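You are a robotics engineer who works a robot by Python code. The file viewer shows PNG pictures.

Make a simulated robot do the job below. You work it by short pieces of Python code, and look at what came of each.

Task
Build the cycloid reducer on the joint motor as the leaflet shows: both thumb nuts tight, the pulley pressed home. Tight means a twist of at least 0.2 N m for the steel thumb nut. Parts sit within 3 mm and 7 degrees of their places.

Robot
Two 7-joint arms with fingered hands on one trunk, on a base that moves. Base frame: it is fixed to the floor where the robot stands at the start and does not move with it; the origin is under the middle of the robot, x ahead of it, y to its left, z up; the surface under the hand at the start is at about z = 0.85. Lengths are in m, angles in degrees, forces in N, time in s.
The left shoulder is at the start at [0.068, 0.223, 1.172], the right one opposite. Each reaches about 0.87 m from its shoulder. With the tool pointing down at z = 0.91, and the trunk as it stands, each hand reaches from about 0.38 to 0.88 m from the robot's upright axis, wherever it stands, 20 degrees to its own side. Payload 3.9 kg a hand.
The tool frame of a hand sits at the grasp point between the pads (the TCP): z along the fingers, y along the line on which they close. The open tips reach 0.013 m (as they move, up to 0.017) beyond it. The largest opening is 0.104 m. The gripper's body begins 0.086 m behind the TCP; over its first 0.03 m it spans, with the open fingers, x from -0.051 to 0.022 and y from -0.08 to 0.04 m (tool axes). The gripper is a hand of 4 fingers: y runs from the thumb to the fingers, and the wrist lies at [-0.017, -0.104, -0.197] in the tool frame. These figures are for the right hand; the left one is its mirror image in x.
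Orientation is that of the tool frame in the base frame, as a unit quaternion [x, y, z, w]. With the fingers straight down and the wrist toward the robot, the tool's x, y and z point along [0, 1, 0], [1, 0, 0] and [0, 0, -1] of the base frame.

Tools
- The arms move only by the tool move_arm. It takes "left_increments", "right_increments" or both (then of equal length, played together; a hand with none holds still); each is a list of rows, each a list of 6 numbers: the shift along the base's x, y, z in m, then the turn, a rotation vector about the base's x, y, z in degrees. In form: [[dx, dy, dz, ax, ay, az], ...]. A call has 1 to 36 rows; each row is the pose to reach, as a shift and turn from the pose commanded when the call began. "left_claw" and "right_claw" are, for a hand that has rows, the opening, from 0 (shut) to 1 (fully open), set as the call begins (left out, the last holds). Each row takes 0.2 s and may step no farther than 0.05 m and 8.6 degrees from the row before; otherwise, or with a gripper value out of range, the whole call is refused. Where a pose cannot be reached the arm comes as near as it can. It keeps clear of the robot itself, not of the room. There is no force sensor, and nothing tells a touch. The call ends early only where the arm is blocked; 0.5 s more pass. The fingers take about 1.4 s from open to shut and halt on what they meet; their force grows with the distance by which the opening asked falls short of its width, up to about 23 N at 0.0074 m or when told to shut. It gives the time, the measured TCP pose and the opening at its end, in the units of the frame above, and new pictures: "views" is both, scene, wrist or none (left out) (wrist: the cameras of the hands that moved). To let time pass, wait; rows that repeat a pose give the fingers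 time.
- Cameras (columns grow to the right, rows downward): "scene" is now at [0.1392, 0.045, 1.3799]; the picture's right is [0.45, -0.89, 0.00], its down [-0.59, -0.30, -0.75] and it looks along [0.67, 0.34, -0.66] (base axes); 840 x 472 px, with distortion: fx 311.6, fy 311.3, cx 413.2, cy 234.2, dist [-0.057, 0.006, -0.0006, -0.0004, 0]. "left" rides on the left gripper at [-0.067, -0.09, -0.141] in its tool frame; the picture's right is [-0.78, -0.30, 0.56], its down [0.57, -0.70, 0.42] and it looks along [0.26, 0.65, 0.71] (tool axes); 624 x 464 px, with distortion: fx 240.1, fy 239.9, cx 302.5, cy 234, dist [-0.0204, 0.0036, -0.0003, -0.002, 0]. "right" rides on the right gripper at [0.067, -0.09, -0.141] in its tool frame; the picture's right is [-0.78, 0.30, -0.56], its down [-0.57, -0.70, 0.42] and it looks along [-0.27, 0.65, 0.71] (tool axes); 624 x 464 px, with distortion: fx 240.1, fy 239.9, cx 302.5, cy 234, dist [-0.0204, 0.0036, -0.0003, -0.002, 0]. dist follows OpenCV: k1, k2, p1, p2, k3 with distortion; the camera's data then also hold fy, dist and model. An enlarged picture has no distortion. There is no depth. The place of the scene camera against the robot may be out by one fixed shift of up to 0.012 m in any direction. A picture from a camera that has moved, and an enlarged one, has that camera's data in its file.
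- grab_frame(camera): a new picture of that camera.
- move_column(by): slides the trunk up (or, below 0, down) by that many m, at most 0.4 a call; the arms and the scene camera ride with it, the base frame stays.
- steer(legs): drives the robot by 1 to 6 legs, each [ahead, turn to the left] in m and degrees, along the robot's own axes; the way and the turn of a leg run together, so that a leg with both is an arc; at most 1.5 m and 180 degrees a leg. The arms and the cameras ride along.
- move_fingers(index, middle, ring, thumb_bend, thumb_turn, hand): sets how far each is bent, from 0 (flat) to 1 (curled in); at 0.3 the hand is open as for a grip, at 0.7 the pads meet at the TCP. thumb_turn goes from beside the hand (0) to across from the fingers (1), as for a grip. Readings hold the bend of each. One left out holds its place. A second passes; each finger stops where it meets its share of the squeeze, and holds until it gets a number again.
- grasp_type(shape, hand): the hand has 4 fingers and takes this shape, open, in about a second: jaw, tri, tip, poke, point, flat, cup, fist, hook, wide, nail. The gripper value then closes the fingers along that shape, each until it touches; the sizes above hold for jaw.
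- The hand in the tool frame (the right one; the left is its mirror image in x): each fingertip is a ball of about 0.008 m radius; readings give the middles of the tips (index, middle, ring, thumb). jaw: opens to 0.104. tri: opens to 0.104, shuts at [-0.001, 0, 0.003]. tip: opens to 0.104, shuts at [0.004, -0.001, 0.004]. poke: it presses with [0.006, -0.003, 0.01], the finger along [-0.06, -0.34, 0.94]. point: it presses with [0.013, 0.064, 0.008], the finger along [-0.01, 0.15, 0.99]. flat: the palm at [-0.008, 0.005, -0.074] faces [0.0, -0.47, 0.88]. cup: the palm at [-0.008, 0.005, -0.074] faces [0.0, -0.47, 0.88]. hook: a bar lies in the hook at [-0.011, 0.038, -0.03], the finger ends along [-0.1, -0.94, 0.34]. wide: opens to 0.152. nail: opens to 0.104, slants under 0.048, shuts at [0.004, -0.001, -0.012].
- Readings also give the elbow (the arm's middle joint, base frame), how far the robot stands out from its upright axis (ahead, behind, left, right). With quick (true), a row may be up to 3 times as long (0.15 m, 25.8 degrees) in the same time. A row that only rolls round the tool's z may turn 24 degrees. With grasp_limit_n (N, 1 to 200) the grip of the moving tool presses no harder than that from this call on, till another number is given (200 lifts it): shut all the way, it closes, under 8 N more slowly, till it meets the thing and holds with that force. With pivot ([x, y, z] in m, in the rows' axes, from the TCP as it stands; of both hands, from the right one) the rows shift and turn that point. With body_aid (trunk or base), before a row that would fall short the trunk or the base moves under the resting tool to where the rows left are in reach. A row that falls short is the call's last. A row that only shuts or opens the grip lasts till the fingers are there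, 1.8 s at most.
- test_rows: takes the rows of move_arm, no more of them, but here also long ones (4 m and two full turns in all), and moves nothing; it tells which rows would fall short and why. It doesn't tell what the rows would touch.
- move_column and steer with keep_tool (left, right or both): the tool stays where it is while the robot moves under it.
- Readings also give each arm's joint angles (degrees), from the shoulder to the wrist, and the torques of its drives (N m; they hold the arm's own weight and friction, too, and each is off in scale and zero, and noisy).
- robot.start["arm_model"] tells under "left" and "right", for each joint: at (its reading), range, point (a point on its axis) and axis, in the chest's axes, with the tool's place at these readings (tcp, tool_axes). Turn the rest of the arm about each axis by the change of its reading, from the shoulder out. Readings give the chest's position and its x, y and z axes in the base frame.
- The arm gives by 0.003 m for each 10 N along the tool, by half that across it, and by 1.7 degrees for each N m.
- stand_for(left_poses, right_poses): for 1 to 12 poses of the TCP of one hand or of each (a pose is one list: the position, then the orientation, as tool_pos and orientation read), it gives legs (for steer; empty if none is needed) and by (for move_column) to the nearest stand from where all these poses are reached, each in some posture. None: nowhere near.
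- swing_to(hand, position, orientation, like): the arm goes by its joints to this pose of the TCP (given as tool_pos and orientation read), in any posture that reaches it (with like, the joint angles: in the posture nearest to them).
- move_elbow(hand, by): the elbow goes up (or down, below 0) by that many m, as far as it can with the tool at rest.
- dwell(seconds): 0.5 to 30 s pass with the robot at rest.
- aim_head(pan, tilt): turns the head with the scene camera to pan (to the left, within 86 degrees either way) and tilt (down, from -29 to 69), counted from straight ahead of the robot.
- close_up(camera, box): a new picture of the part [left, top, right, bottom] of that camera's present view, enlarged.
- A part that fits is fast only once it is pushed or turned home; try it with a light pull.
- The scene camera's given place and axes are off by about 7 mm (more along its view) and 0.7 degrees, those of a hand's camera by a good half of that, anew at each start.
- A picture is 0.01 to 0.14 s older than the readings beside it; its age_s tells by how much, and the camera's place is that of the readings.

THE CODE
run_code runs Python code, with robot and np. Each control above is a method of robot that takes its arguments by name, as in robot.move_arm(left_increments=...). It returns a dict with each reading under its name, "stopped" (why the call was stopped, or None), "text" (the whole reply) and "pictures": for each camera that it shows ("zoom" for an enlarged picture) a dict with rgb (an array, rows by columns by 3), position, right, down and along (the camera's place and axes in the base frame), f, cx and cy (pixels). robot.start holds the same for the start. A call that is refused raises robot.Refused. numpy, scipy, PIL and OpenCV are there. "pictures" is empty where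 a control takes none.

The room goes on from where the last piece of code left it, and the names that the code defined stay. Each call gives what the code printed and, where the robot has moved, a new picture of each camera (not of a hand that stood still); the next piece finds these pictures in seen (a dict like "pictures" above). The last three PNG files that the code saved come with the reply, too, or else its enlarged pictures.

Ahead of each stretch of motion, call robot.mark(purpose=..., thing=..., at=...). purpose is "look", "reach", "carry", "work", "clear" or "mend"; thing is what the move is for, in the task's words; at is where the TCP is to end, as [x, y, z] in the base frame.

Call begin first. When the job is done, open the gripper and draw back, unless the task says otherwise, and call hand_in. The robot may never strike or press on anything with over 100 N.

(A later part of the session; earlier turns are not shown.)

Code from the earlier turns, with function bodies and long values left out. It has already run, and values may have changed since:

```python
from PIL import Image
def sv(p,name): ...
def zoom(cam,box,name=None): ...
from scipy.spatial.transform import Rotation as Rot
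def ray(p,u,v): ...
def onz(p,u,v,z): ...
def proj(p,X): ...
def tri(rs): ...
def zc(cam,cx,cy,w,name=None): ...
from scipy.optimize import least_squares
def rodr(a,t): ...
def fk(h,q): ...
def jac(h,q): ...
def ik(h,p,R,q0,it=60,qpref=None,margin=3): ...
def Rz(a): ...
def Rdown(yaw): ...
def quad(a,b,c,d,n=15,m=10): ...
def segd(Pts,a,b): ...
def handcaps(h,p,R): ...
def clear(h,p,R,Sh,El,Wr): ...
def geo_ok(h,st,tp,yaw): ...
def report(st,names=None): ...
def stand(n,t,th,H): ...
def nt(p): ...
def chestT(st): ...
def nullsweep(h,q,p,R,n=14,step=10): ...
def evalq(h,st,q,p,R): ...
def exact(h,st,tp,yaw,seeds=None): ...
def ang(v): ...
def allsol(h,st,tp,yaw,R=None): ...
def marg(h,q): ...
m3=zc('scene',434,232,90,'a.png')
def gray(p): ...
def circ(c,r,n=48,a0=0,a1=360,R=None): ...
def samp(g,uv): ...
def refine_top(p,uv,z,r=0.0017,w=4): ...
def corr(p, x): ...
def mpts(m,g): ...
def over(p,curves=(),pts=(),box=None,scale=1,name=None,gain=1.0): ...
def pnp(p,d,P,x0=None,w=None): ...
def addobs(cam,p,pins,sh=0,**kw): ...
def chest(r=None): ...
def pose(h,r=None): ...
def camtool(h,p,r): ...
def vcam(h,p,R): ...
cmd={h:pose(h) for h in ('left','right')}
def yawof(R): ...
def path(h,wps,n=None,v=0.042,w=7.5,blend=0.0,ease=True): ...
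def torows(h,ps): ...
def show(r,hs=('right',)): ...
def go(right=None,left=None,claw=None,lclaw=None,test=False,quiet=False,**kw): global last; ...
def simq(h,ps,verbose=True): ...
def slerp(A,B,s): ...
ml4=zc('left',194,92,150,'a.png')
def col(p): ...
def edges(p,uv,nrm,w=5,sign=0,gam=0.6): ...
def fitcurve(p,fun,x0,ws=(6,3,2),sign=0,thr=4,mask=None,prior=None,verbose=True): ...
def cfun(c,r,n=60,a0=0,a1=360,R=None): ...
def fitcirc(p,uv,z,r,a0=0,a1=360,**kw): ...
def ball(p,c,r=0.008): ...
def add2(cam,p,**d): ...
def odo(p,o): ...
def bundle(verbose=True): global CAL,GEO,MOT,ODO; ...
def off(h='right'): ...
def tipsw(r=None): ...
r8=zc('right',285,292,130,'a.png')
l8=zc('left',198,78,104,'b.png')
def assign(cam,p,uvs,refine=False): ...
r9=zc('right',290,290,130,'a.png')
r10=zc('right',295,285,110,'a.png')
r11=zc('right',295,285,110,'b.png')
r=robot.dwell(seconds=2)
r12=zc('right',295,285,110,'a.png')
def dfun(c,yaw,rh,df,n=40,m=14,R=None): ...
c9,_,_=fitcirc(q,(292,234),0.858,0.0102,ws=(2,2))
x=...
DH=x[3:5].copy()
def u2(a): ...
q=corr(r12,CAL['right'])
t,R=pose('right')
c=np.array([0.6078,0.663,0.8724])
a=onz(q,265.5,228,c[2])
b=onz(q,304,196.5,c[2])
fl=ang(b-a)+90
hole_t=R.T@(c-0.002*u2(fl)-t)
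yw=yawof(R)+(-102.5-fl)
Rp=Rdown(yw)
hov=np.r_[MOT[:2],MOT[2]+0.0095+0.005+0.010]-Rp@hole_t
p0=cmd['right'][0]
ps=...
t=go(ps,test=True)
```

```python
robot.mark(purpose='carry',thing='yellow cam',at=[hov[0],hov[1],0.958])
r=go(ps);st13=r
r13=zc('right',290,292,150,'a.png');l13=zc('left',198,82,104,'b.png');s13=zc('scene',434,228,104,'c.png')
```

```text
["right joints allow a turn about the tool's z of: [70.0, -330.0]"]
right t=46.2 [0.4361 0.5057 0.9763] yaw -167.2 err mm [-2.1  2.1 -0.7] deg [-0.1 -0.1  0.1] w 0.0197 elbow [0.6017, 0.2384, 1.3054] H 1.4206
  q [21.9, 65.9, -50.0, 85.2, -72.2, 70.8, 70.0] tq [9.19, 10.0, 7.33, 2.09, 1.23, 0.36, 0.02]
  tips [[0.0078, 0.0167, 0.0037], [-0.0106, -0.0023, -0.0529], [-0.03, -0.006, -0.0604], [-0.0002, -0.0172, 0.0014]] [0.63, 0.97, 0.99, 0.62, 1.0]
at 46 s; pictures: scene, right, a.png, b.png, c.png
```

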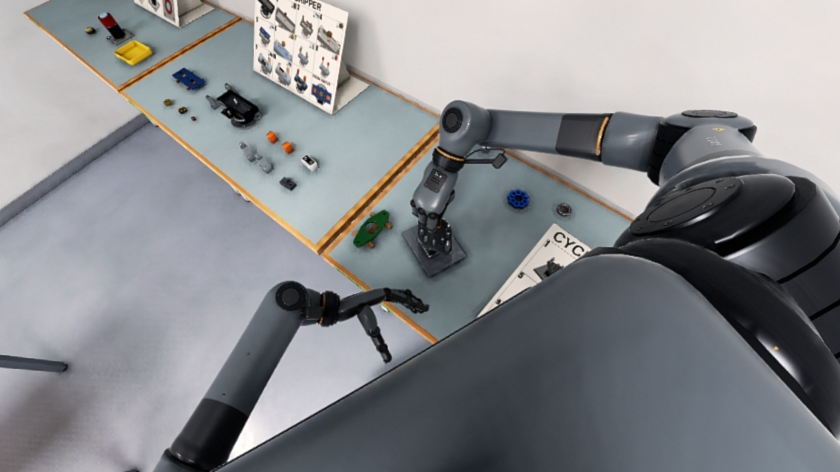

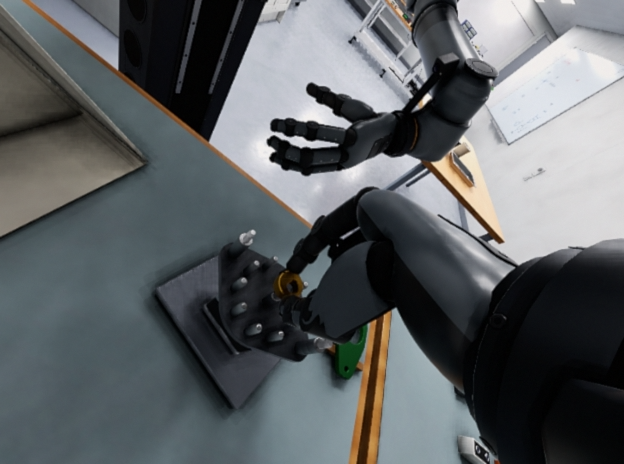

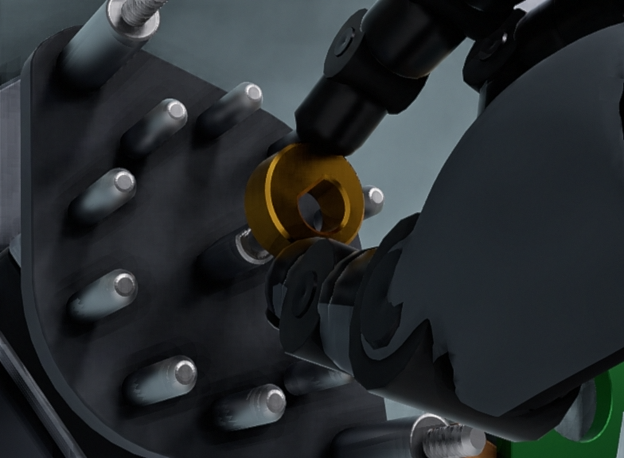

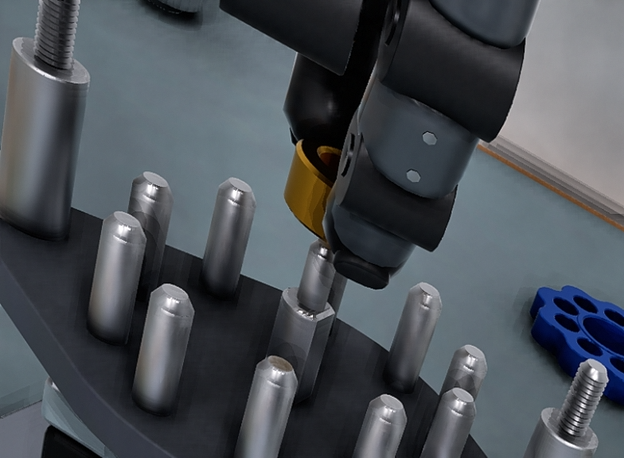

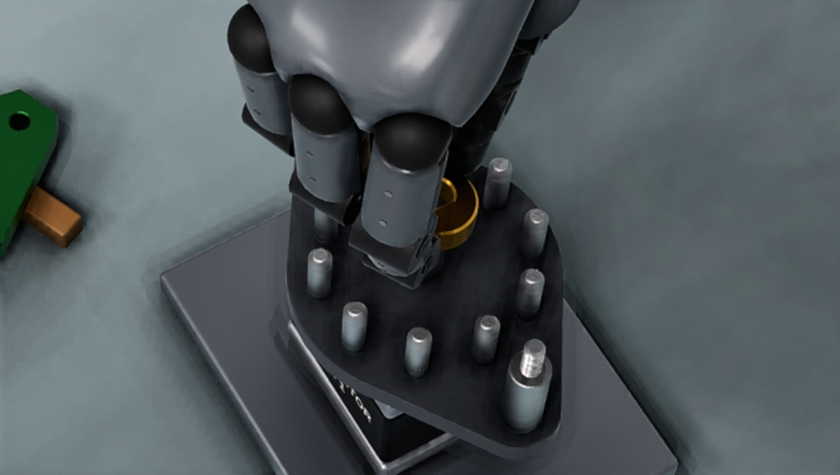

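```python
def reg(cam,p,uvs,refine=True,add=False):
    d=assign(cam,p,uvs,refine)
    x,e=pnp(p,d,mpts(MOT,GEO),CAL[cam],np.array([0.001]*3+[0.002]*3))
    print(cam,'dx',((x-CAL[cam])*1000).round(1),'rms',np.sqrt(np.mean(np.array(list(e.values()))**2)).round(2))
    if add:add2(cam,p,**d)
    return corr(p,x)
def fitmulti(views,x0,ws=(6,3,2),thr=3,prior=None):
    x=np.array(x0,float)
    for w in ws:
        D=[]
        for v in views:
            p,fun=v[:2];sg=v[2] if len(v)>2 else 0
            X,T=fun(x);uv=proj(p,X);t=proj(p,X+T*1e-4)-uv;t/=np.linalg.norm(t,axis=1)[:,None];nr=np.stack([-t[:,1],t[:,0]],1)
            E,st=edges(p,uv,nr,w,sg);H,W=p['rgb'].shape[:2];ok=(st>thr)&(uv[:,0]>2)&(uv[:,0]<W-2)&(uv[:,1]>2)&(uv[:,1]<H-2);D.append((p,fun,E,nr,ok))
        f=lambda y:[((proj(p,fun(y)[0])-E)*nr).sum(1)[ok] for p,fun,E,nr,ok in D]
        s=least_squares(lambda y:np.concatenate(f(y)+([(y-x0)/prior*0.7] if prior is not None else [])),x,x_scale=1e-3,loss='cauchy',f_scale=0.7);x=s.x
    print('fit',[(len(e),round(float(np.median(np.abs(e))),2)) for e in f(x)],'sd',(np.sqrt(np.diag(np.linalg.pinv(s.jac.T@s.jac)))*1000).round(2))
    return x
def Rt(x): return Rot.from_rotvec([x[3],x[4],0]).as_matrix()
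def ring(r,dz,a0,a1,n=30): return lambda x:cfun(x[:3]+Rt(x)@[0,0,dz],r,n,a0,a1,Rt(x))
def side(p,r,z0,z1,sg,n=12):
    def f(x):
        R=Rt(x);d=x[:3]-p['position'];e=np.cross(d,R[:,2]);e*=sg/np.linalg.norm(e)   # sg=+1: right side as seen
        dh=np.cross(R[:,2],e)*sg;D=abs(d@dh);k=r/D
        e=e*np.sqrt(1-k*k)-dh*k*np.sign(d@dh)
        return x[:3]+r*e+np.linspace(z0,z1,n)[:,None]*R[:,2],np.tile(R[:,2],(n,1))
    return f
qr=reg('right',r13,[(174,109),(253,92),(123,181),(125,286),(184,373),(275,401),(375,195)],add=True)
ql=reg('left',l13,[(154,178),(124,218),(173,291),(279,363),(389,402),(461,395),(472,352),(428,289),(239,184),(594,365)],refine=False)
qs=reg('scene',s13,[(319,255),(354,308),(419,334),(487,322),(533,275),(537,215),(500,164),(535,346)])
t,R=pose('right');c0=t+R@hole_t+0.002*u2(-102.5);x0=np.r_[c0,0,0]
for q,bx,nm in ((qr,[220,110,400,290],'a.png'),(ql,[250,100,430,300],'b.png'),(qs,[390,140,530,280],'c.png')):
    over(q,[ring(0.0102,0,0,360,36)(x0)[0],(ring(0.011,-0.0092,0,360,36)(x0)[0],1)],box=bx,scale=4,name=nm,gain=1.6)
```

```text
p5 [  4.2 -14.3]; p4 [  3.3 -12.1]; p6 [  5.2 -13.5]; p7 [  5.  -14.5]; p8 [  5.  -15.4]; p9 [  4.8 -15. ]; p2 [  2.2 -12.7]; 
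right dx [-0.9  2.1 -0.6 -2.6  1.1  1. ] rms 0.48
p0 [-2.1 -5.3]; p1 [-3.4 -5.1]; p2 [-2.2 -4.7]; p3 [-1.2 -4.7]; p4 [-2.3 -4.2]; p5 [-1.5 -4.3]; p6 [-2.1 -3.9]; p7 [-1.  -4.5]; p9 [-1.6 -4.8]; sR [-2.2 -5. ]; 
left dx [ 0.4  0.4  0.2 -1.  -0.3 -0.4] rms 0.45
p2 [-0.7  0.2]; p3 [ 0.2 -1.9]; p4 [-0.  -1.9]; p5 [-0.4 -1.4]; p6 [-0.1 -2.1]; p7 [-0.4 -1.2]; p8 [-0.5 -0.2]; sR [-0.2  0.3]; 
scene dx [-0.1  0.  -0.3 -0.4  0.2  0.6] rms 0.68
at 46 s; pictures: a.png, b.png, c.png
```

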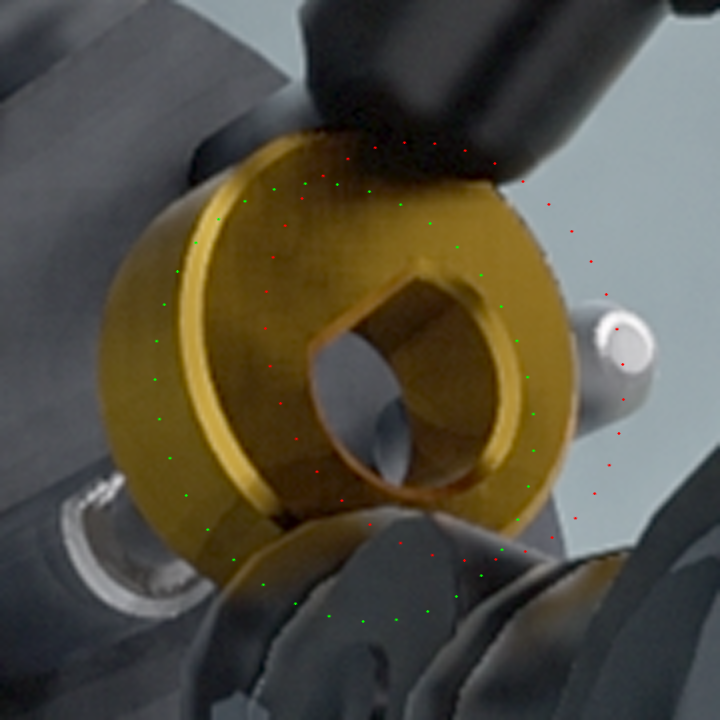

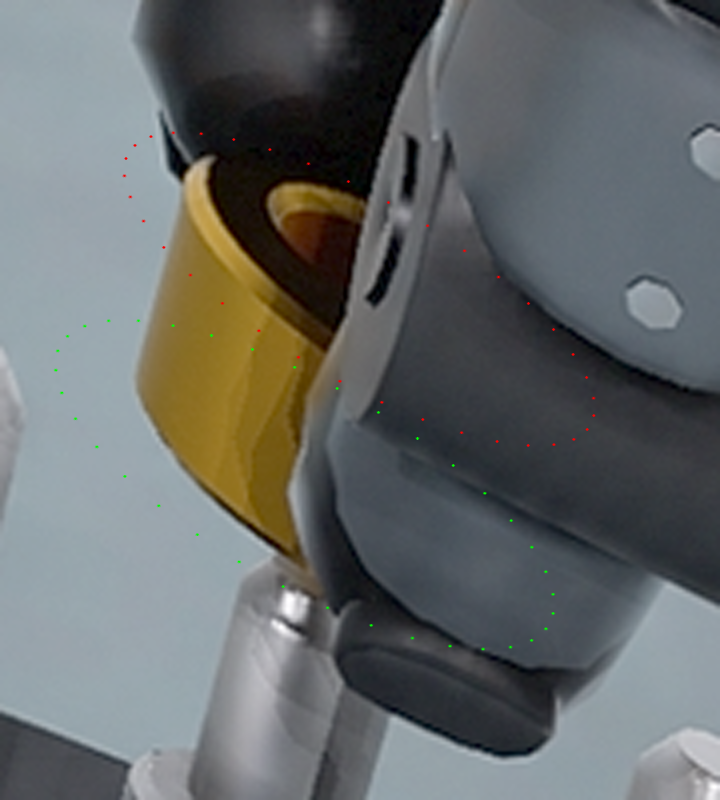

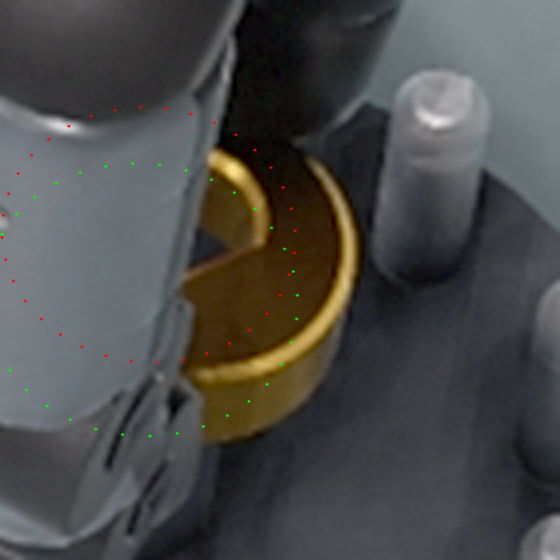

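```python
x0=np.r_[c0+[0.0003,-0.0033,0],0,0]
V=[(qr,ring(0.0102,0,-135,-25)),(qr,ring(0.0102,0,70,150)),(qr,ring(0.011,-0.0092,-100,-25)),(ql,ring(0.0102,0,75,160)),(ql,ring(0.011,-0.0092,105,160)),(ql,side(ql,0.011,-0.002,-0.008,-1)),(qs,ring(0.0102,0,-115,-10)),(qs,ring(0.011,-0.0092,-110,-75,10))]
x=fitmulti(V,x0,ws=(5,2.5,1.5));print(x[:3],np.degrees(x[3:]),'rel',(x[:3]-MOT[:3])*1000,'tool',R.T@(x[:3]-t)*1000)
a=onz(qr,297,197.5,x[2]);b=onz(qr,325.5,174.5,x[2]);fl=ang(b-a)+90;print('flat',fl)
xd=fitmulti([(qr,lambda y:dfun([y[0],y[1],x[2]],y[2]*1000,DH[0]+0.0001,DH[1]+0.0005)),(qs,lambda y:tuple(a[-20:-6] for a in dfun([y[0],y[1],x[2]],y[2]*1000,DH[0]+0.0001,DH[1]+0.0005)))],np.r_[(x[:3]-0.002*u2(fl))[:2],fl/1000],ws=(2,1.2));print((xd[:2]-MOT[:2])*1000,xd[2]*1000)
for q,bx,nm in ((qr,[220,110,400,290],'a.png'),(ql,[250,100,430,300],'b.png'),(qs,[390,140,530,280],'c.png')):
    over(q,[v[1](x)[0] for v in V if v[0] is q]+[(dfun([xd[0],xd[1],x[2]],xd[2]*1000,DH[0]+0.0001,DH[1]+0.0005)[0],1)],box=bx,scale=4,name=nm,gain=1.6)
```

```text
fit [(30, 0.57), (30, 0.34), (30, 0.39), (30, 0.67), (30, 0.23), (12, 0.57), (30, 0.32), (10, 0.21)] sd [ 0.07  0.04  0.05  9.18 12.23]
[0.4384 0.4993 0.9711] [ 0.5311 -1.429 ] rel [-0.589  -2.633  24.4894] tool [ 6.74   -0.851   5.2428]
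flat 257.1998292444947
fit [(53, 0.27), (8, 0.63)] sd [0.06 0.05 1.57]
[ 0.3395 -0.5315] 256.5396197926489
at 46 s; pictures: a.png, b.png, c.png
```

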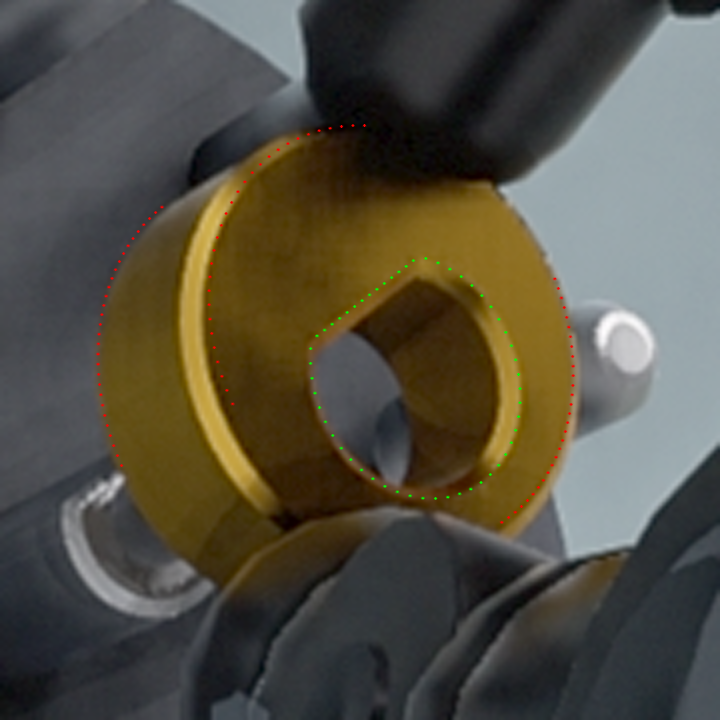

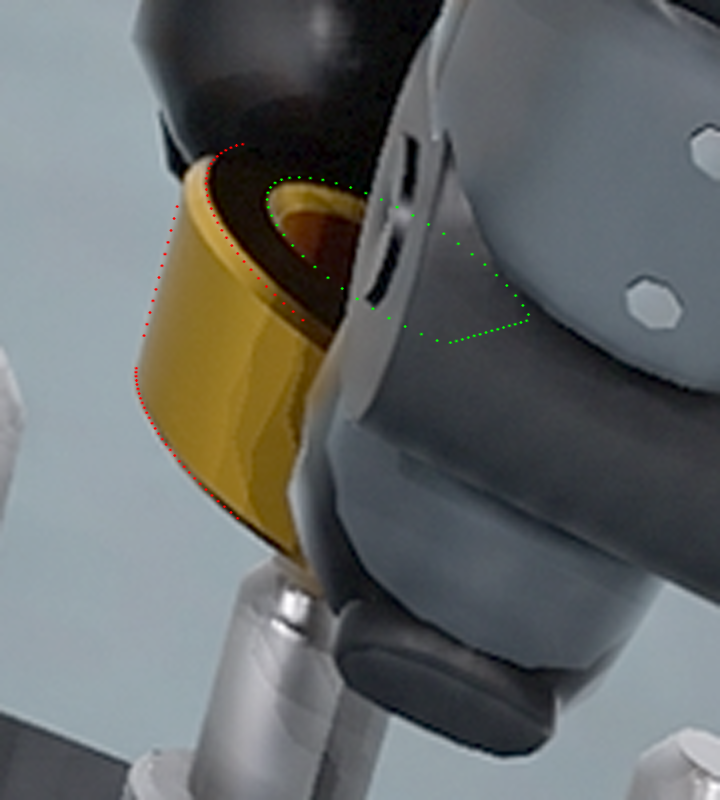

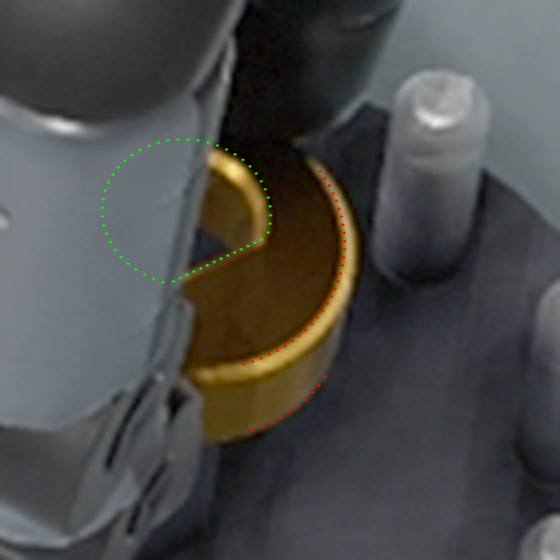

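```python
Rp=Rdown(yw+1.0);tg=cmd['right'][0]+[-0.0001,0.0006,-0.0135]
r=go(path('right',[(tg,Rp)],n=4));st14=r
r14=zc('right',290,292,150,'a.png');l14=zc('left',198,82,104,'b.png');s14=zc('scene',434,228,104,'c.png')
```

```text
["right joints allow a turn about the tool's z of: [70.0, -220.0]"]
right t=47.4 [0.436  0.5057 0.9618] yaw -166.2 err mm [-2.1  1.5 -1.7] deg [-0.2 -0.   0.1] w 0.0197 elbow [0.6006, 0.2397, 1.2929] H 1.4206
  q [22.2, 64.0, -51.0, 82.8, -72.8, 70.9, 68.2] tq [10.0, 9.84, 7.26, 1.51, 1.18, 0.52, 0.02]
  tips [[0.0078, 0.0167, 0.0037], [-0.0106, -0.0023, -0.0529], [-0.03, -0.006, -0.0604], [-0.0002, -0.0172, 0.0014]] [0.63, 0.97, 0.99, 0.62, 1.0]
at 47 s; pictures: scene, right, a.png, b.png, c.png
```

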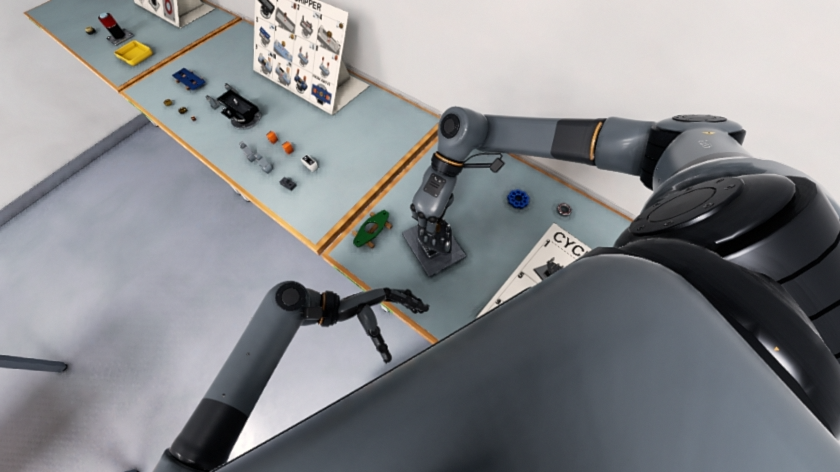

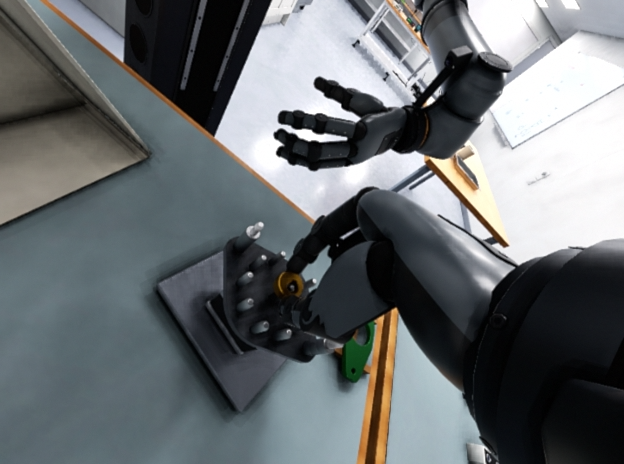

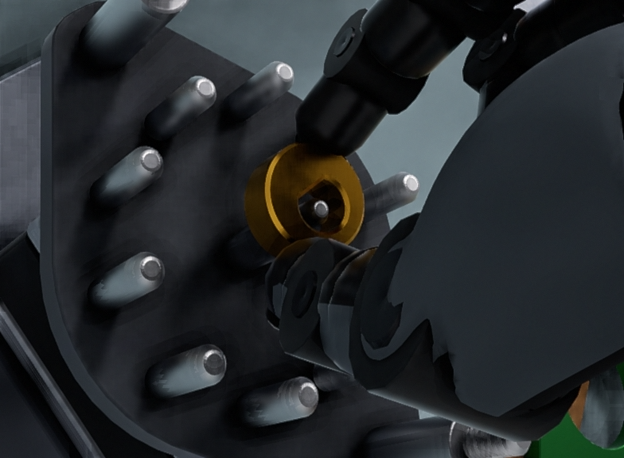

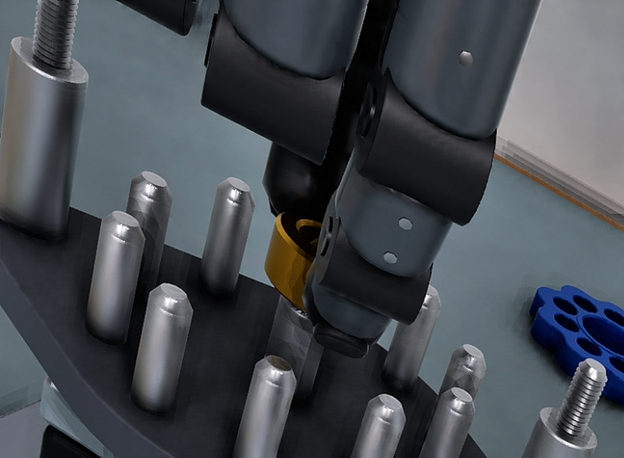

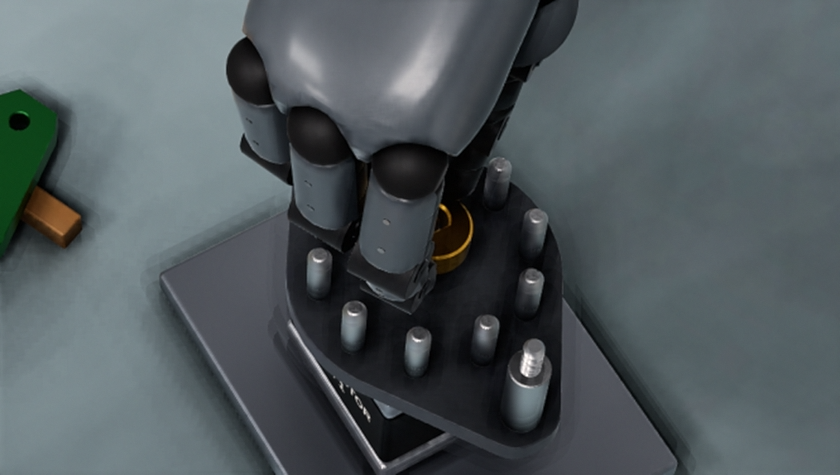

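```python
PR=0.0034
def pinmodel(p,keys,zs=(-0.004,-0.009),pr=None):
    P=mpts(MOT,GEO);X=[];T=[]
    for k in keys:
        c=P[k] if isinstance(k,str) else P['p%d'%k]
        if isinstance(k,str) and k[0]=='t':
            for sg in (1,-1):
                a,b=side(p,POSTR,-0.003,-0.014,sg,10)(np.r_[c,0,0]);X.append(a);T.append(b)
            continue
        a,b=cfun(c,0.00215,20);X.append(a);T.append(b)
        for sg in (1,-1):
            a,b=side(p,pr or PR,zs[0],zs[1],sg,5)(np.r_[c,0,0]);X.append(a);T.append(b)
    return np.vstack(X),np.vstack(T)
POSTR=0.0065
def autoreg(cam,p,keys,S=24,x0=None,zs=(-0.004,-0.009),quiet=False):
    x0=CAL[cam] if x0 is None else x0
    q=corr(p,x0);X,T=pinmodel(q,keys,zs);g=gray(p)**0.6
    def geo(q):
        uv=proj(q,X);t=proj(q,X+T*1e-4)-uv;t/=np.linalg.norm(t,axis=1)[:,None];return uv,np.stack([-t[:,1],t[:,0]],1)
    uv,nr=geo(q);d=np.arange(-S,S+1,1.0);G=np.stack(np.meshgrid(d,d),-1).reshape(-1,1,2)
    sc=np.sqrt(np.abs(samp(g,G+uv+nr)-samp(g,G+uv-nr))).mean(1);sh=G[sc.argmax(),0]
    w=np.array([0.001]*3+[0.002]*3)
    x=least_squares(lambda x:np.r_[(proj(corr(p,x),X[::7])-uv[::7]-sh).ravel()/3,(x-x0)/w],x0,x_scale=1e-3).x
    for ww in (2.5,1.5):
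        uv,nr=geo(corr(p,x));E,st=edges(p,uv,nr,ww);ok=st>3
        f=lambda y:((proj(corr(p,y),X)-E)*nr).sum(1)[ok]
        x=least_squares(lambda y:np.r_[f(y),(y-x0)/w*1.0],x,x_scale=1e-3,loss='soft_l1',f_scale=0.6).x
    if not quiet:print(cam,'shift',sh,'dx',((x-CAL[cam])*1000).round(1),'n',ok.sum(),'med',np.median(np.abs(f(x))).round(2))
    col(p);return corr(p,x)
for rr in (0.0033,0.0034,0.0035,0.0036):
    PR=rr;autoreg('left',ml4,range(10));autoreg('right',r8,[6,7,8,9,0])
```

```text
left shift [ 0. -3.] dx [ 0.2  0.2 -0.  -2.6 -1.3  1.5] n 299 med 0.3
right shift [-3. -2.] dx [-0.1  0.4  0.6  0.   1.6 -3.2] n 149 med 0.62
left shift [ 0. -3.] dx [ 0.1  0.2 -0.  -2.6 -1.2  1.5] n 299 med 0.22
right shift [-2. -3.] dx [-0.   0.3  0.3 -0.6  1.3 -3.1] n 150 med 0.45
left shift [ 0. -3.] dx [ 0.2  0.2 -0.  -2.6 -1.4  1.6] n 299 med 0.19
right shift [-2. -3.] dx [ 0.1  0.2  0.1 -0.8  1.  -3.2] n 150 med 0.3
left shift [ 0. -3.] dx [ 0.2  0.3 -0.2 -2.8 -1.3  1.5] n 298 med 0.24
right shift [-2. -3.] dx [ 0.1  0.1 -0.  -1.2  0.8 -3.1] n 150 med 0.34
at 47 s; pictures: none, as the robot has not moved
```

```python
PR=0.0035
qr=autoreg('right',r14,[4,5,6,7,8,9,2]);ql=autoreg('left',l14,[1,2,3,4,5,9]);qs=autoreg('scene',s14,[2,3,4,5,6,7,8])
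def camviews(qr,ql,qs): return [(qr,ring(0.0102,0,-135,-25)),(qr,ring(0.0102,0,70,150)),(qr,ring(0.011,-0.0092,-100,-25)),(ql,ring(0.0102,0,75,160)),(ql,ring(0.011,-0.0092,105,160)),(ql,side(ql,0.011,-0.002,-0.008,-1)),(qs,ring(0.0102,0,-115,-10)),(qs,ring(0.011,-0.0092,-110,-75,10))]
V=camviews(qr,ql,qs);x14=fitmulti(V,x+[0,0.0003,-0.0142,0,0],ws=(4,2.5,1.5));print(np.degrees(x14[3:]),'rel',(x14[:3]-MOT[:3])*1000,'hole',(x14[:3]-0.002*u2(-102)-MOT[:3])*1000)
xd=fitmulti([(qr,lambda y:dfun([y[0],y[1],x14[2]],y[2]*1000,DH[0]+0.0001,DH[1]+0.0005))],np.r_[(x14[:3]-0.002*u2(-102))[:2],-0.102],ws=(2,1.2));print((xd[:2]-MOT[:2])*1000,xd[2]*1000)
over(qr,[v[1](x14)[0] for v in V if v[0] is qr]+[(circ(mpts(MOT,GEO)['pilot'],0.0018,16),1)],box=[220,110,430,290],scale=4,name='a.png',gain=1.8);
```

```text
right shift [ 3. -9.] dx [-0.9  1.6 -0.8  0.4  2.7  0.2] n 210 med 0.3
left shift [ 0. -5.] dx [-0.1  0.6  0.4 -1.3 -1.6  2.5] n 180 med 0.17
scene shift [ 0. -2.] dx [-0.1  0.4  0.  -0.1  0.2  0.1] n 207 med 0.32
fit [(30, 0.23), (30, 0.58), (30, 0.2), (30, 0.07), (30, 0.3), (12, 0.62), (30, 0.36), (10, 0.66)] sd [0.06 0.03 0.05 7.27 9.32]
[0.7585 2.0586] rel [-1.044  -2.4979 10.4953] hole [-0.6282 -0.5416 10.4953]
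fit [(54, 0.23)] sd [0.06 0.04 1.85]
[-0.6005 -0.4548] -104.45600454631669
at 47 s; pictures: a.png
```

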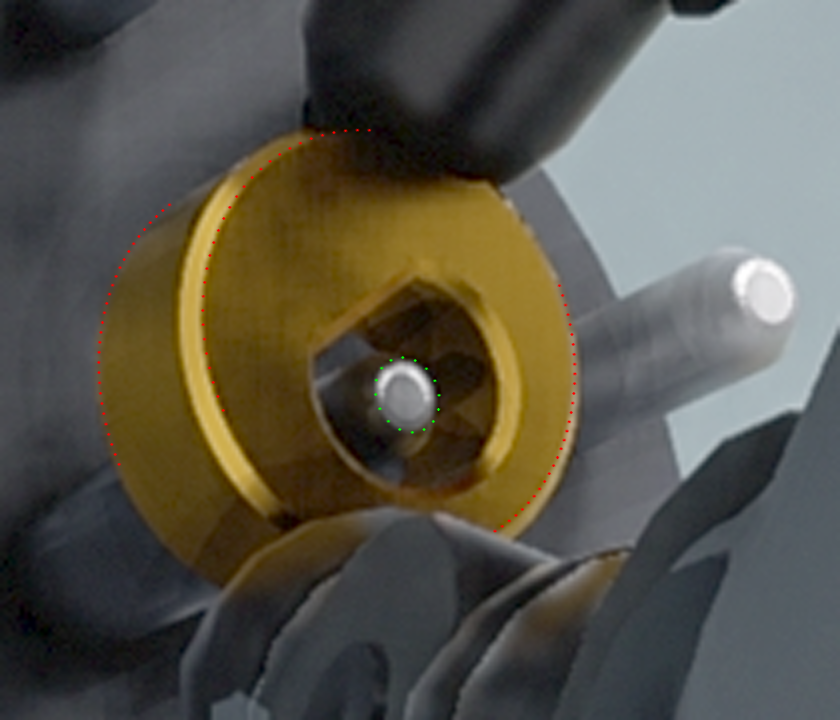

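```python
Rp=Rdown(yw+2.0);p0=cmd['right'][0]+[0.0006,0.0005,0]
r=go([(p0+[0,0,dz],Rp) for dz in (0,-0.002,-0.004,-0.006)]);st15=r
r15=zc('right',290,292,150,'a.png');l15=zc('left',198,82,104,'b.png');s15=zc('scene',434,228,104)
qr=autoreg('right',r15,[4,5,6,7,8,9,2]);ql=autoreg('left',l15,[1,2,3,4,5,9]);qs=autoreg('scene',s15,[2,3,4,5,6,7,8])
V=camviews(qr,ql,qs);x15=fitmulti(V,x14+[0.0006,0.0005,-0.0058,0,0],ws=(5,2.5,1.5));print(np.degrees(x15[3:]),'hole',(x15[:3]-0.002*u2(-102)-MOT[:3])*1000)
```

```text
["right joints allow a turn about the tool's z of: [70.0, -220.0]"]
right t=48.6 [0.4389 0.5065 0.9592] yaw -165.3 err mm [0.2 1.8 1.7] deg [-0.3 -0.   0. ] w 0.0153 elbow [0.5975, 0.2425, 1.2934] H 1.4206
  q [22.5, 63.5, -51.3, 81.7, -73.0, 71.4, 66.9] tq [8.63, 9.83, 6.04, 1.61, 0.77, 0.42, 0.06]
  tips [[0.0078, 0.0129, 0.003], [-0.0113, -0.0034, -0.0478], [-0.0302, -0.0076, -0.0561], [0.0001, -0.0126, 0.0016]] [0.67, 0.94, 0.96, 0.65, 1.0]
right shift [  2. -11.] dx [-0.5  2.4  0.1  1.7  0.3 -0.3] n 210 med 0.26
left shift [ 0. -4.] dx [-0.1  0.5  0.3 -1.5 -1.4  2.5] n 180 med 0.15
scene shift [ 0. -2.] dx [-0.2  0.6  0.  -0.   0.3 -0.3] n 209 med 0.33
fit [(29, 0.76), (26, 0.79), (30, 0.6), (20, 0.96), (24, 0.27), (6, 1.01), (26, 0.64), (10, 0.92)] sd [ 0.08  0.06  0.06 12.01 15.62]
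[-2.2505 -2.5588] hole [0.5467 0.2158 3.6332]
at 49 s; pictures: scene, right, a.png, b.png
```

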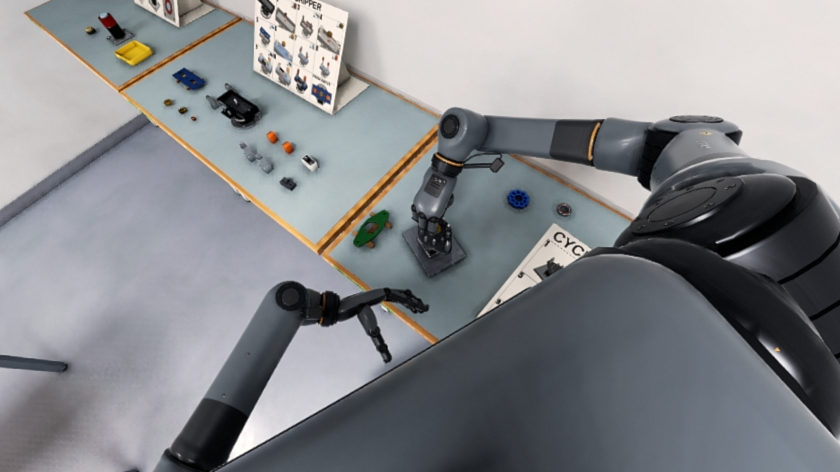

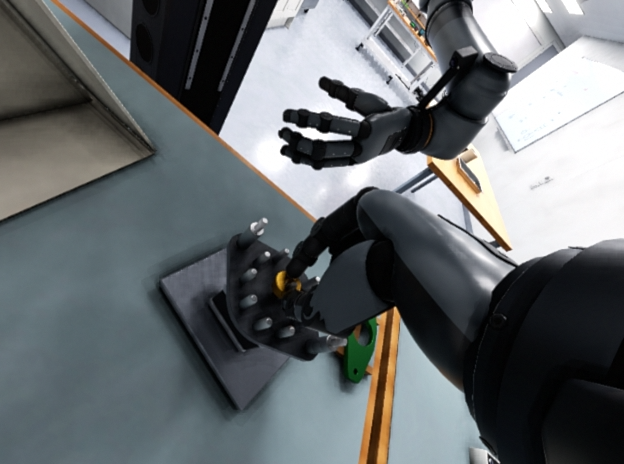

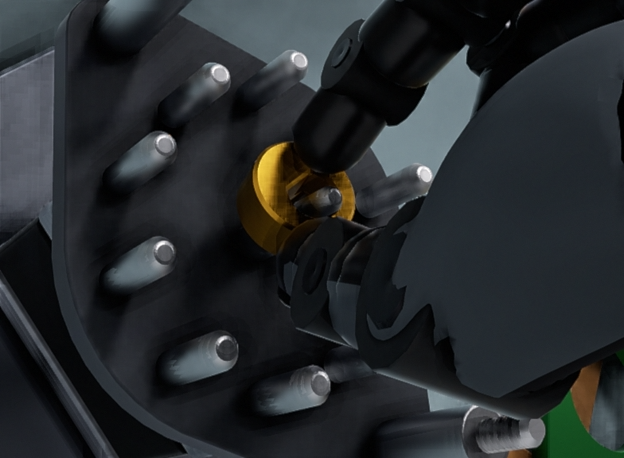

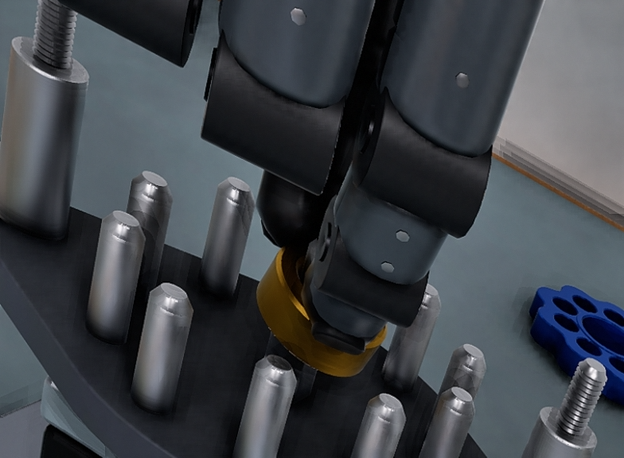

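```python
l15b=zc('left',199,98,56,'a.png');r15b=zc('right',287,285,60);over(r15b,name='b.png',gain=1.6);s15b=zc('scene',436,228,50);over(s15b,name='c.png',gain=1.6);
```

```text
at 49 s; pictures: a.png, b.png, c.png
```

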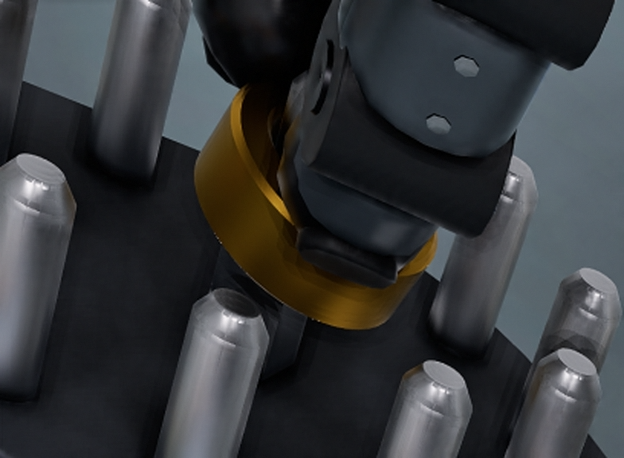

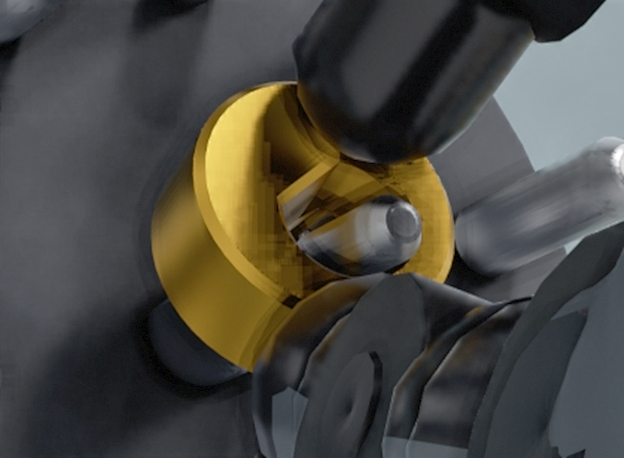

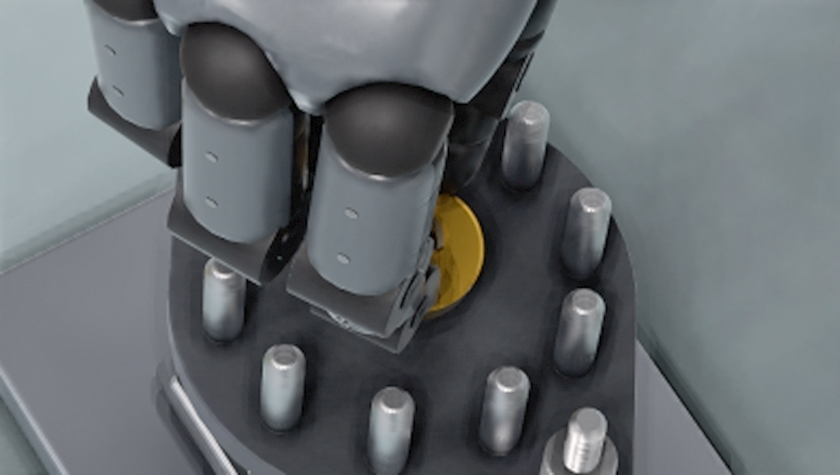

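```python
def same(q,p):
    z=dict(p)
    for k in ('position','right','down','along'):z[k]=q[k]
    col(z);return z
a,b,c=same(qr,r15b),same(ql,l15b),same(qs,s15b)
def fitpts(views,x0):
    def f(x):
        o=[]
        for q,r_,dz,pts in views:
            U=proj(q,ring(r_,dz,0,360,720)(x)[0]);o+= [np.linalg.norm(U-p,axis=1).min() for p in np.array(pts,float)]
        return np.array(o)
    s=least_squares(f,x0,x_scale=[1e-3]*3+[0.05]*2,diff_step=None,loss='soft_l1',jac=lambda x:np.array([(f(x+e)-f(x-e))/(2*np.abs(e).max()) for e in np.diag([5e-5]*3+[3e-3]*2)]).T);print('res',f(s.x).round(1));return s.x
x15=fitpts([(a,0.0102,0,[(205,165),(222,115),(265,88),(215,215),(250,270),(448,215),(440,180),(450,255)]),(a,0.011,-0.0092,[(152,235),(165,290),(205,345)]),(b,0.0102,0,[(243,125),(255,170),(290,225),(246,95)]),(b,0.011,-0.0092,[(198,195),(230,255),(300,312),(350,328)]),(c,0.0102,0,[(478,235),(465,205),(472,280),(445,308)])],x15+[0,0,0,0.1,-0.25])
print('tilt',np.degrees(x15[3:]),'axis',Rt(x15)[:,2],'top centre',(x15[:3]-MOT[:3])*1000,'bottom hole',(x15[:3]+Rt(x15)@(-0.002*u2(-102)+[0,0,-0.01])-MOT[:3])*1000)
over(a,[ring(0.0102,0,0,360,60)(x15)[0],(ring(0.011,-0.0092,0,360,60)(x15)[0],1)],name='a.png',gain=1.6)
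over(b,[ring(0.0102,0,0,360,60)(x15)[0],(ring(0.011,-0.0092,0,360,60)(x15)[0],1)],name='b.png',gain=1.6)
print((tipsw()-MOT[:3])*1000)
```

```text
res [ 1.3  0.4  0.7  0.4  4.8  1.   1.4  4.1  0.9  0.7  1.6  1.1  4.5 12.   0.6  2.1  0.4  0.2  0.6  0.3  1.6  3.8  9.1]
tilt [16.0005 -9.1452] axis [-0.1569 -0.2745  0.9487] top centre [-1.6979 -4.0084  2.2577] bottom hole [ 0.2382  0.6078 -6.6273]
[[-10.6188  -6.2787   9.6738]
 [  0.2633  16.6174  60.354 ]
 [ -0.4769  36.0108  68.5449]
 [ 12.0911   7.6487  11.0121]]
at 49 s; pictures: a.png, b.png
```

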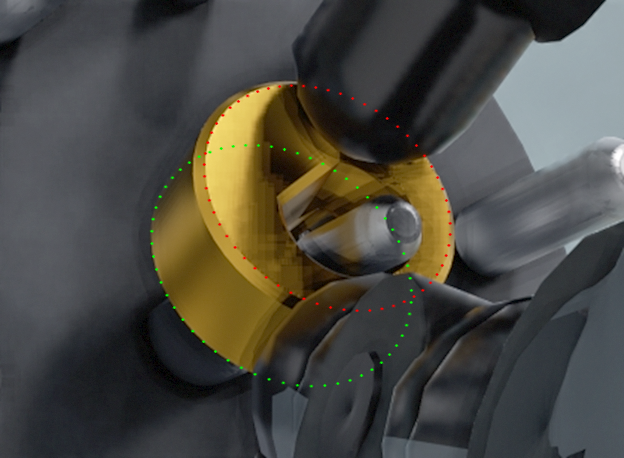

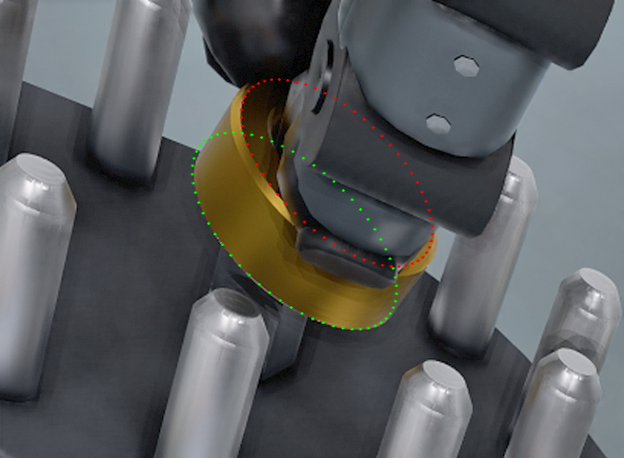

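```python
p0=cmd['right'][0]
robot.mark(purpose='clear',thing='yellow cam',at=(p0+[0,0,0.014]).tolist())
r=go([(p0+[0,0,dz],Rp) for dz in (0.004,0.009,0.014)],claw=0.022/0.104);st16=r
r16=zc('right',285,292,130);over(r16,name='a.png',gain=1.5);l16=zc('left',198,92,90,'b.png');s16=zc('scene',434,228,104,'c.png')
```

```text
["right joints allow a turn about the tool's z of: [70.0, -280.0]"]
right t=49.7 [0.4388 0.5054 0.9697] yaw -165.3 err mm [ 0.1  0.7 -1.8] deg [-0.3 -0.   0. ] w 0.0186 elbow [0.6003, 0.2396, 1.2993] H 1.4206
  q [22.6, 64.9, -50.7, 83.6, -72.5, 71.8, 68.0] tq [10.03, 9.76, 6.99, 1.77, 1.27, 0.48, 0.08]
  tips [[0.0079, 0.0176, 0.0037], [-0.0106, -0.0034, -0.0461], [-0.0302, -0.0067, -0.0533], [-0.0013, -0.019, 0.0029]] [0.63, 0.93, 0.95, 0.63, 1.0]
at 50 s; pictures: scene, right, a.png, b.png, c.png
```

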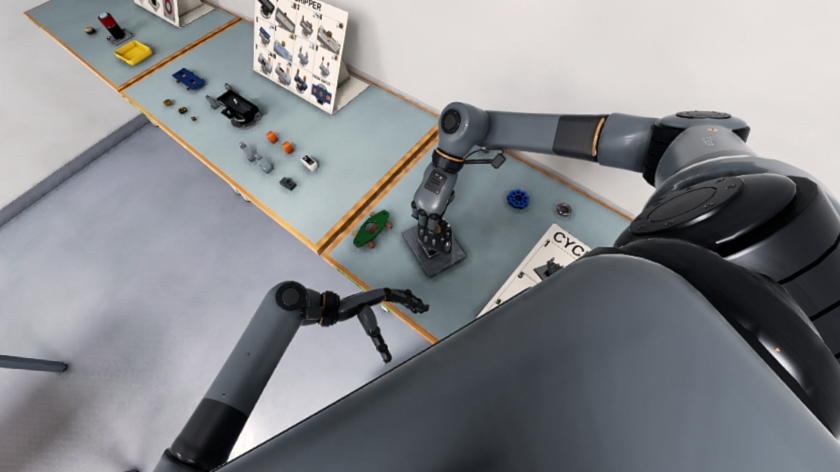

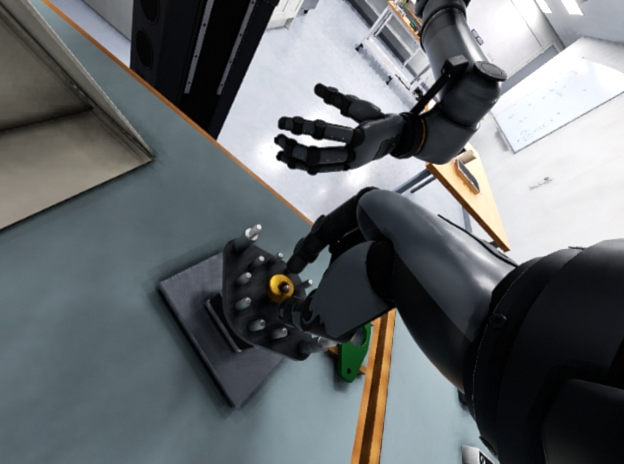

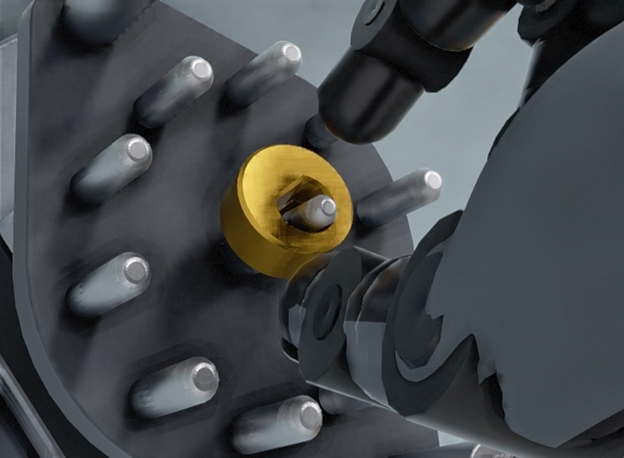

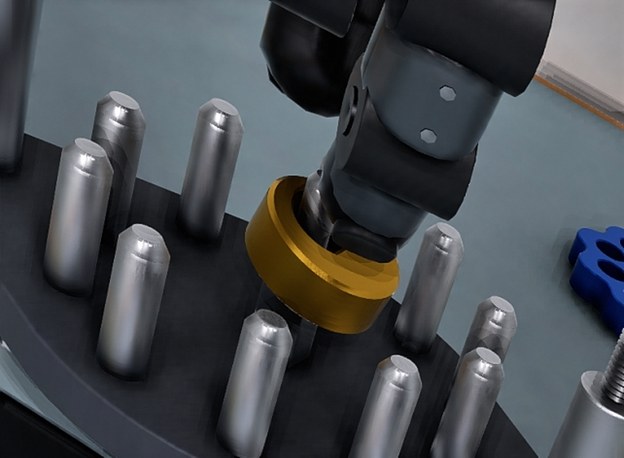

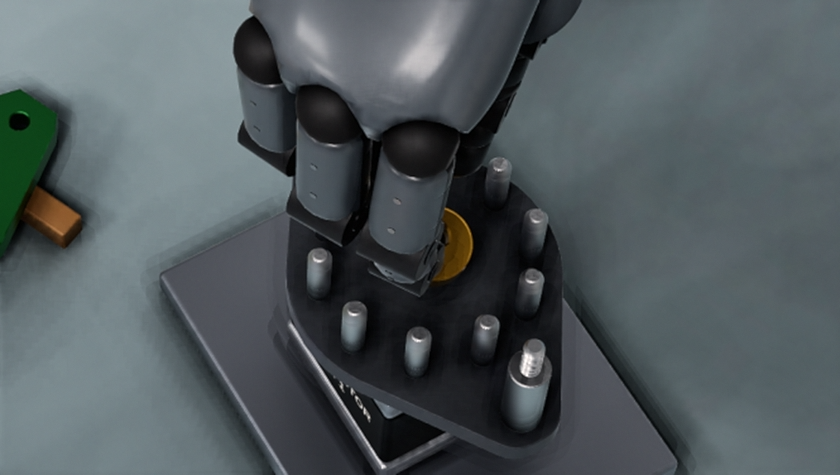

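```python
qr=autoreg('right',r16,[4,5,6,7,8,9,2]);ql=autoreg('left',l16,[1,2,3,4,5,9,7,6]);qs=autoreg('scene',s16,[2,3,4,5,6,7,8])
V=[(qr,ring(0.0102,0,-150,160,70)),(qr,ring(0.011,-0.0092,-100,0)),(ql,ring(0.0102,0,80,270,50)),(ql,ring(0.011,-0.0092,110,260,50)),(ql,side(ql,0.011,-0.002,-0.008,-1)),(ql,side(ql,0.011,-0.002,-0.008,1)),(qs,ring(0.0102,0,-115,-10))]
x16=fitmulti(V,x15,ws=(5,2.5,1.5))
print('tilt',np.degrees(x16[3:]),'axis',Rt(x16)[:,2],ang(Rt(x16)[:,2]),'top centre',(x16[:3]-MOT[:3])*1000,'bottom hole',(x16[:3]+Rt(x16)@(-0.002*u2(-102)+[0,0,-0.01])-MOT[:3])*1000)
over(qr,[v[1](x16)[0] for v in V if v[0] is qr],box=[200,120,380,300],scale=4.5,name='a.png',gain=1.6)
# shaft outline
a=autoreg('left',l8,[1,2,3,4,5,9,7,6]);b=autoreg('right',r8,[6,7,8,9,0,2]);c=autoreg('scene',m3,range(10))
sh=lambda z,rs,df,yw=-102:dfun(MOT[:3]+[0,0,z],yw,rs,df)[0]
ims=[over(q,[sh(-0.0025,0.0042,0.0027),(sh(-0.0033,0.005,0.0035),1),(sh(-0.021,0.005,0.0035),2)],box=[u[0]-70,u[1]-70,u[0]+70,u[1]+110],scale=4,gain=1.6) for q in (a,b,c) for u in [proj(q,MOT[:3]).round()]]
Image.fromarray(np.hstack(ims)).save('b.png')
```

```text
right shift [ 3. -8.] dx [-0.6  1.5 -0.3  1.1  0.5 -1.2] n 210 med 0.28
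left shift [-1. -6.] dx [ 0.1  0.6  0.1 -2.1 -1.7  2.3] n 240 med 0.16
scene shift [ 0. -2.] dx [-0.1  0.5 -0.1  0.1  0.2  0.4] n 209 med 0.32
fit [(70, 0.57), (30, 0.24), (45, 0.2), (50, 0.25), (12, 0.48), (12, 0.18), (30, 1.03)] sd [0.04 0.02 0.03 4.35 5.44]
tilt [13.9005 -8.0069] axis [-0.1379 -0.2395  0.9611] -119.9425301763474 top centre [-1.6008 -3.9292  2.4802] bottom hole [ 0.1574  0.3574 -6.6046]
left shift [ 0. -4.] dx [ 0.1  0.2  0.2 -2.4 -1.8  1.8] n 240 med 0.16
right shift [-2. -3.] dx [ 0.1  0.2  0.1 -1.   1.  -3.1] n 180 med 0.31
scene shift [0. 0.] dx [ 0.5 -0.2  0.9 -0.3 -0.5  0.1] n 299 med 0.27
at 50 s; pictures: a.png, b.png
```

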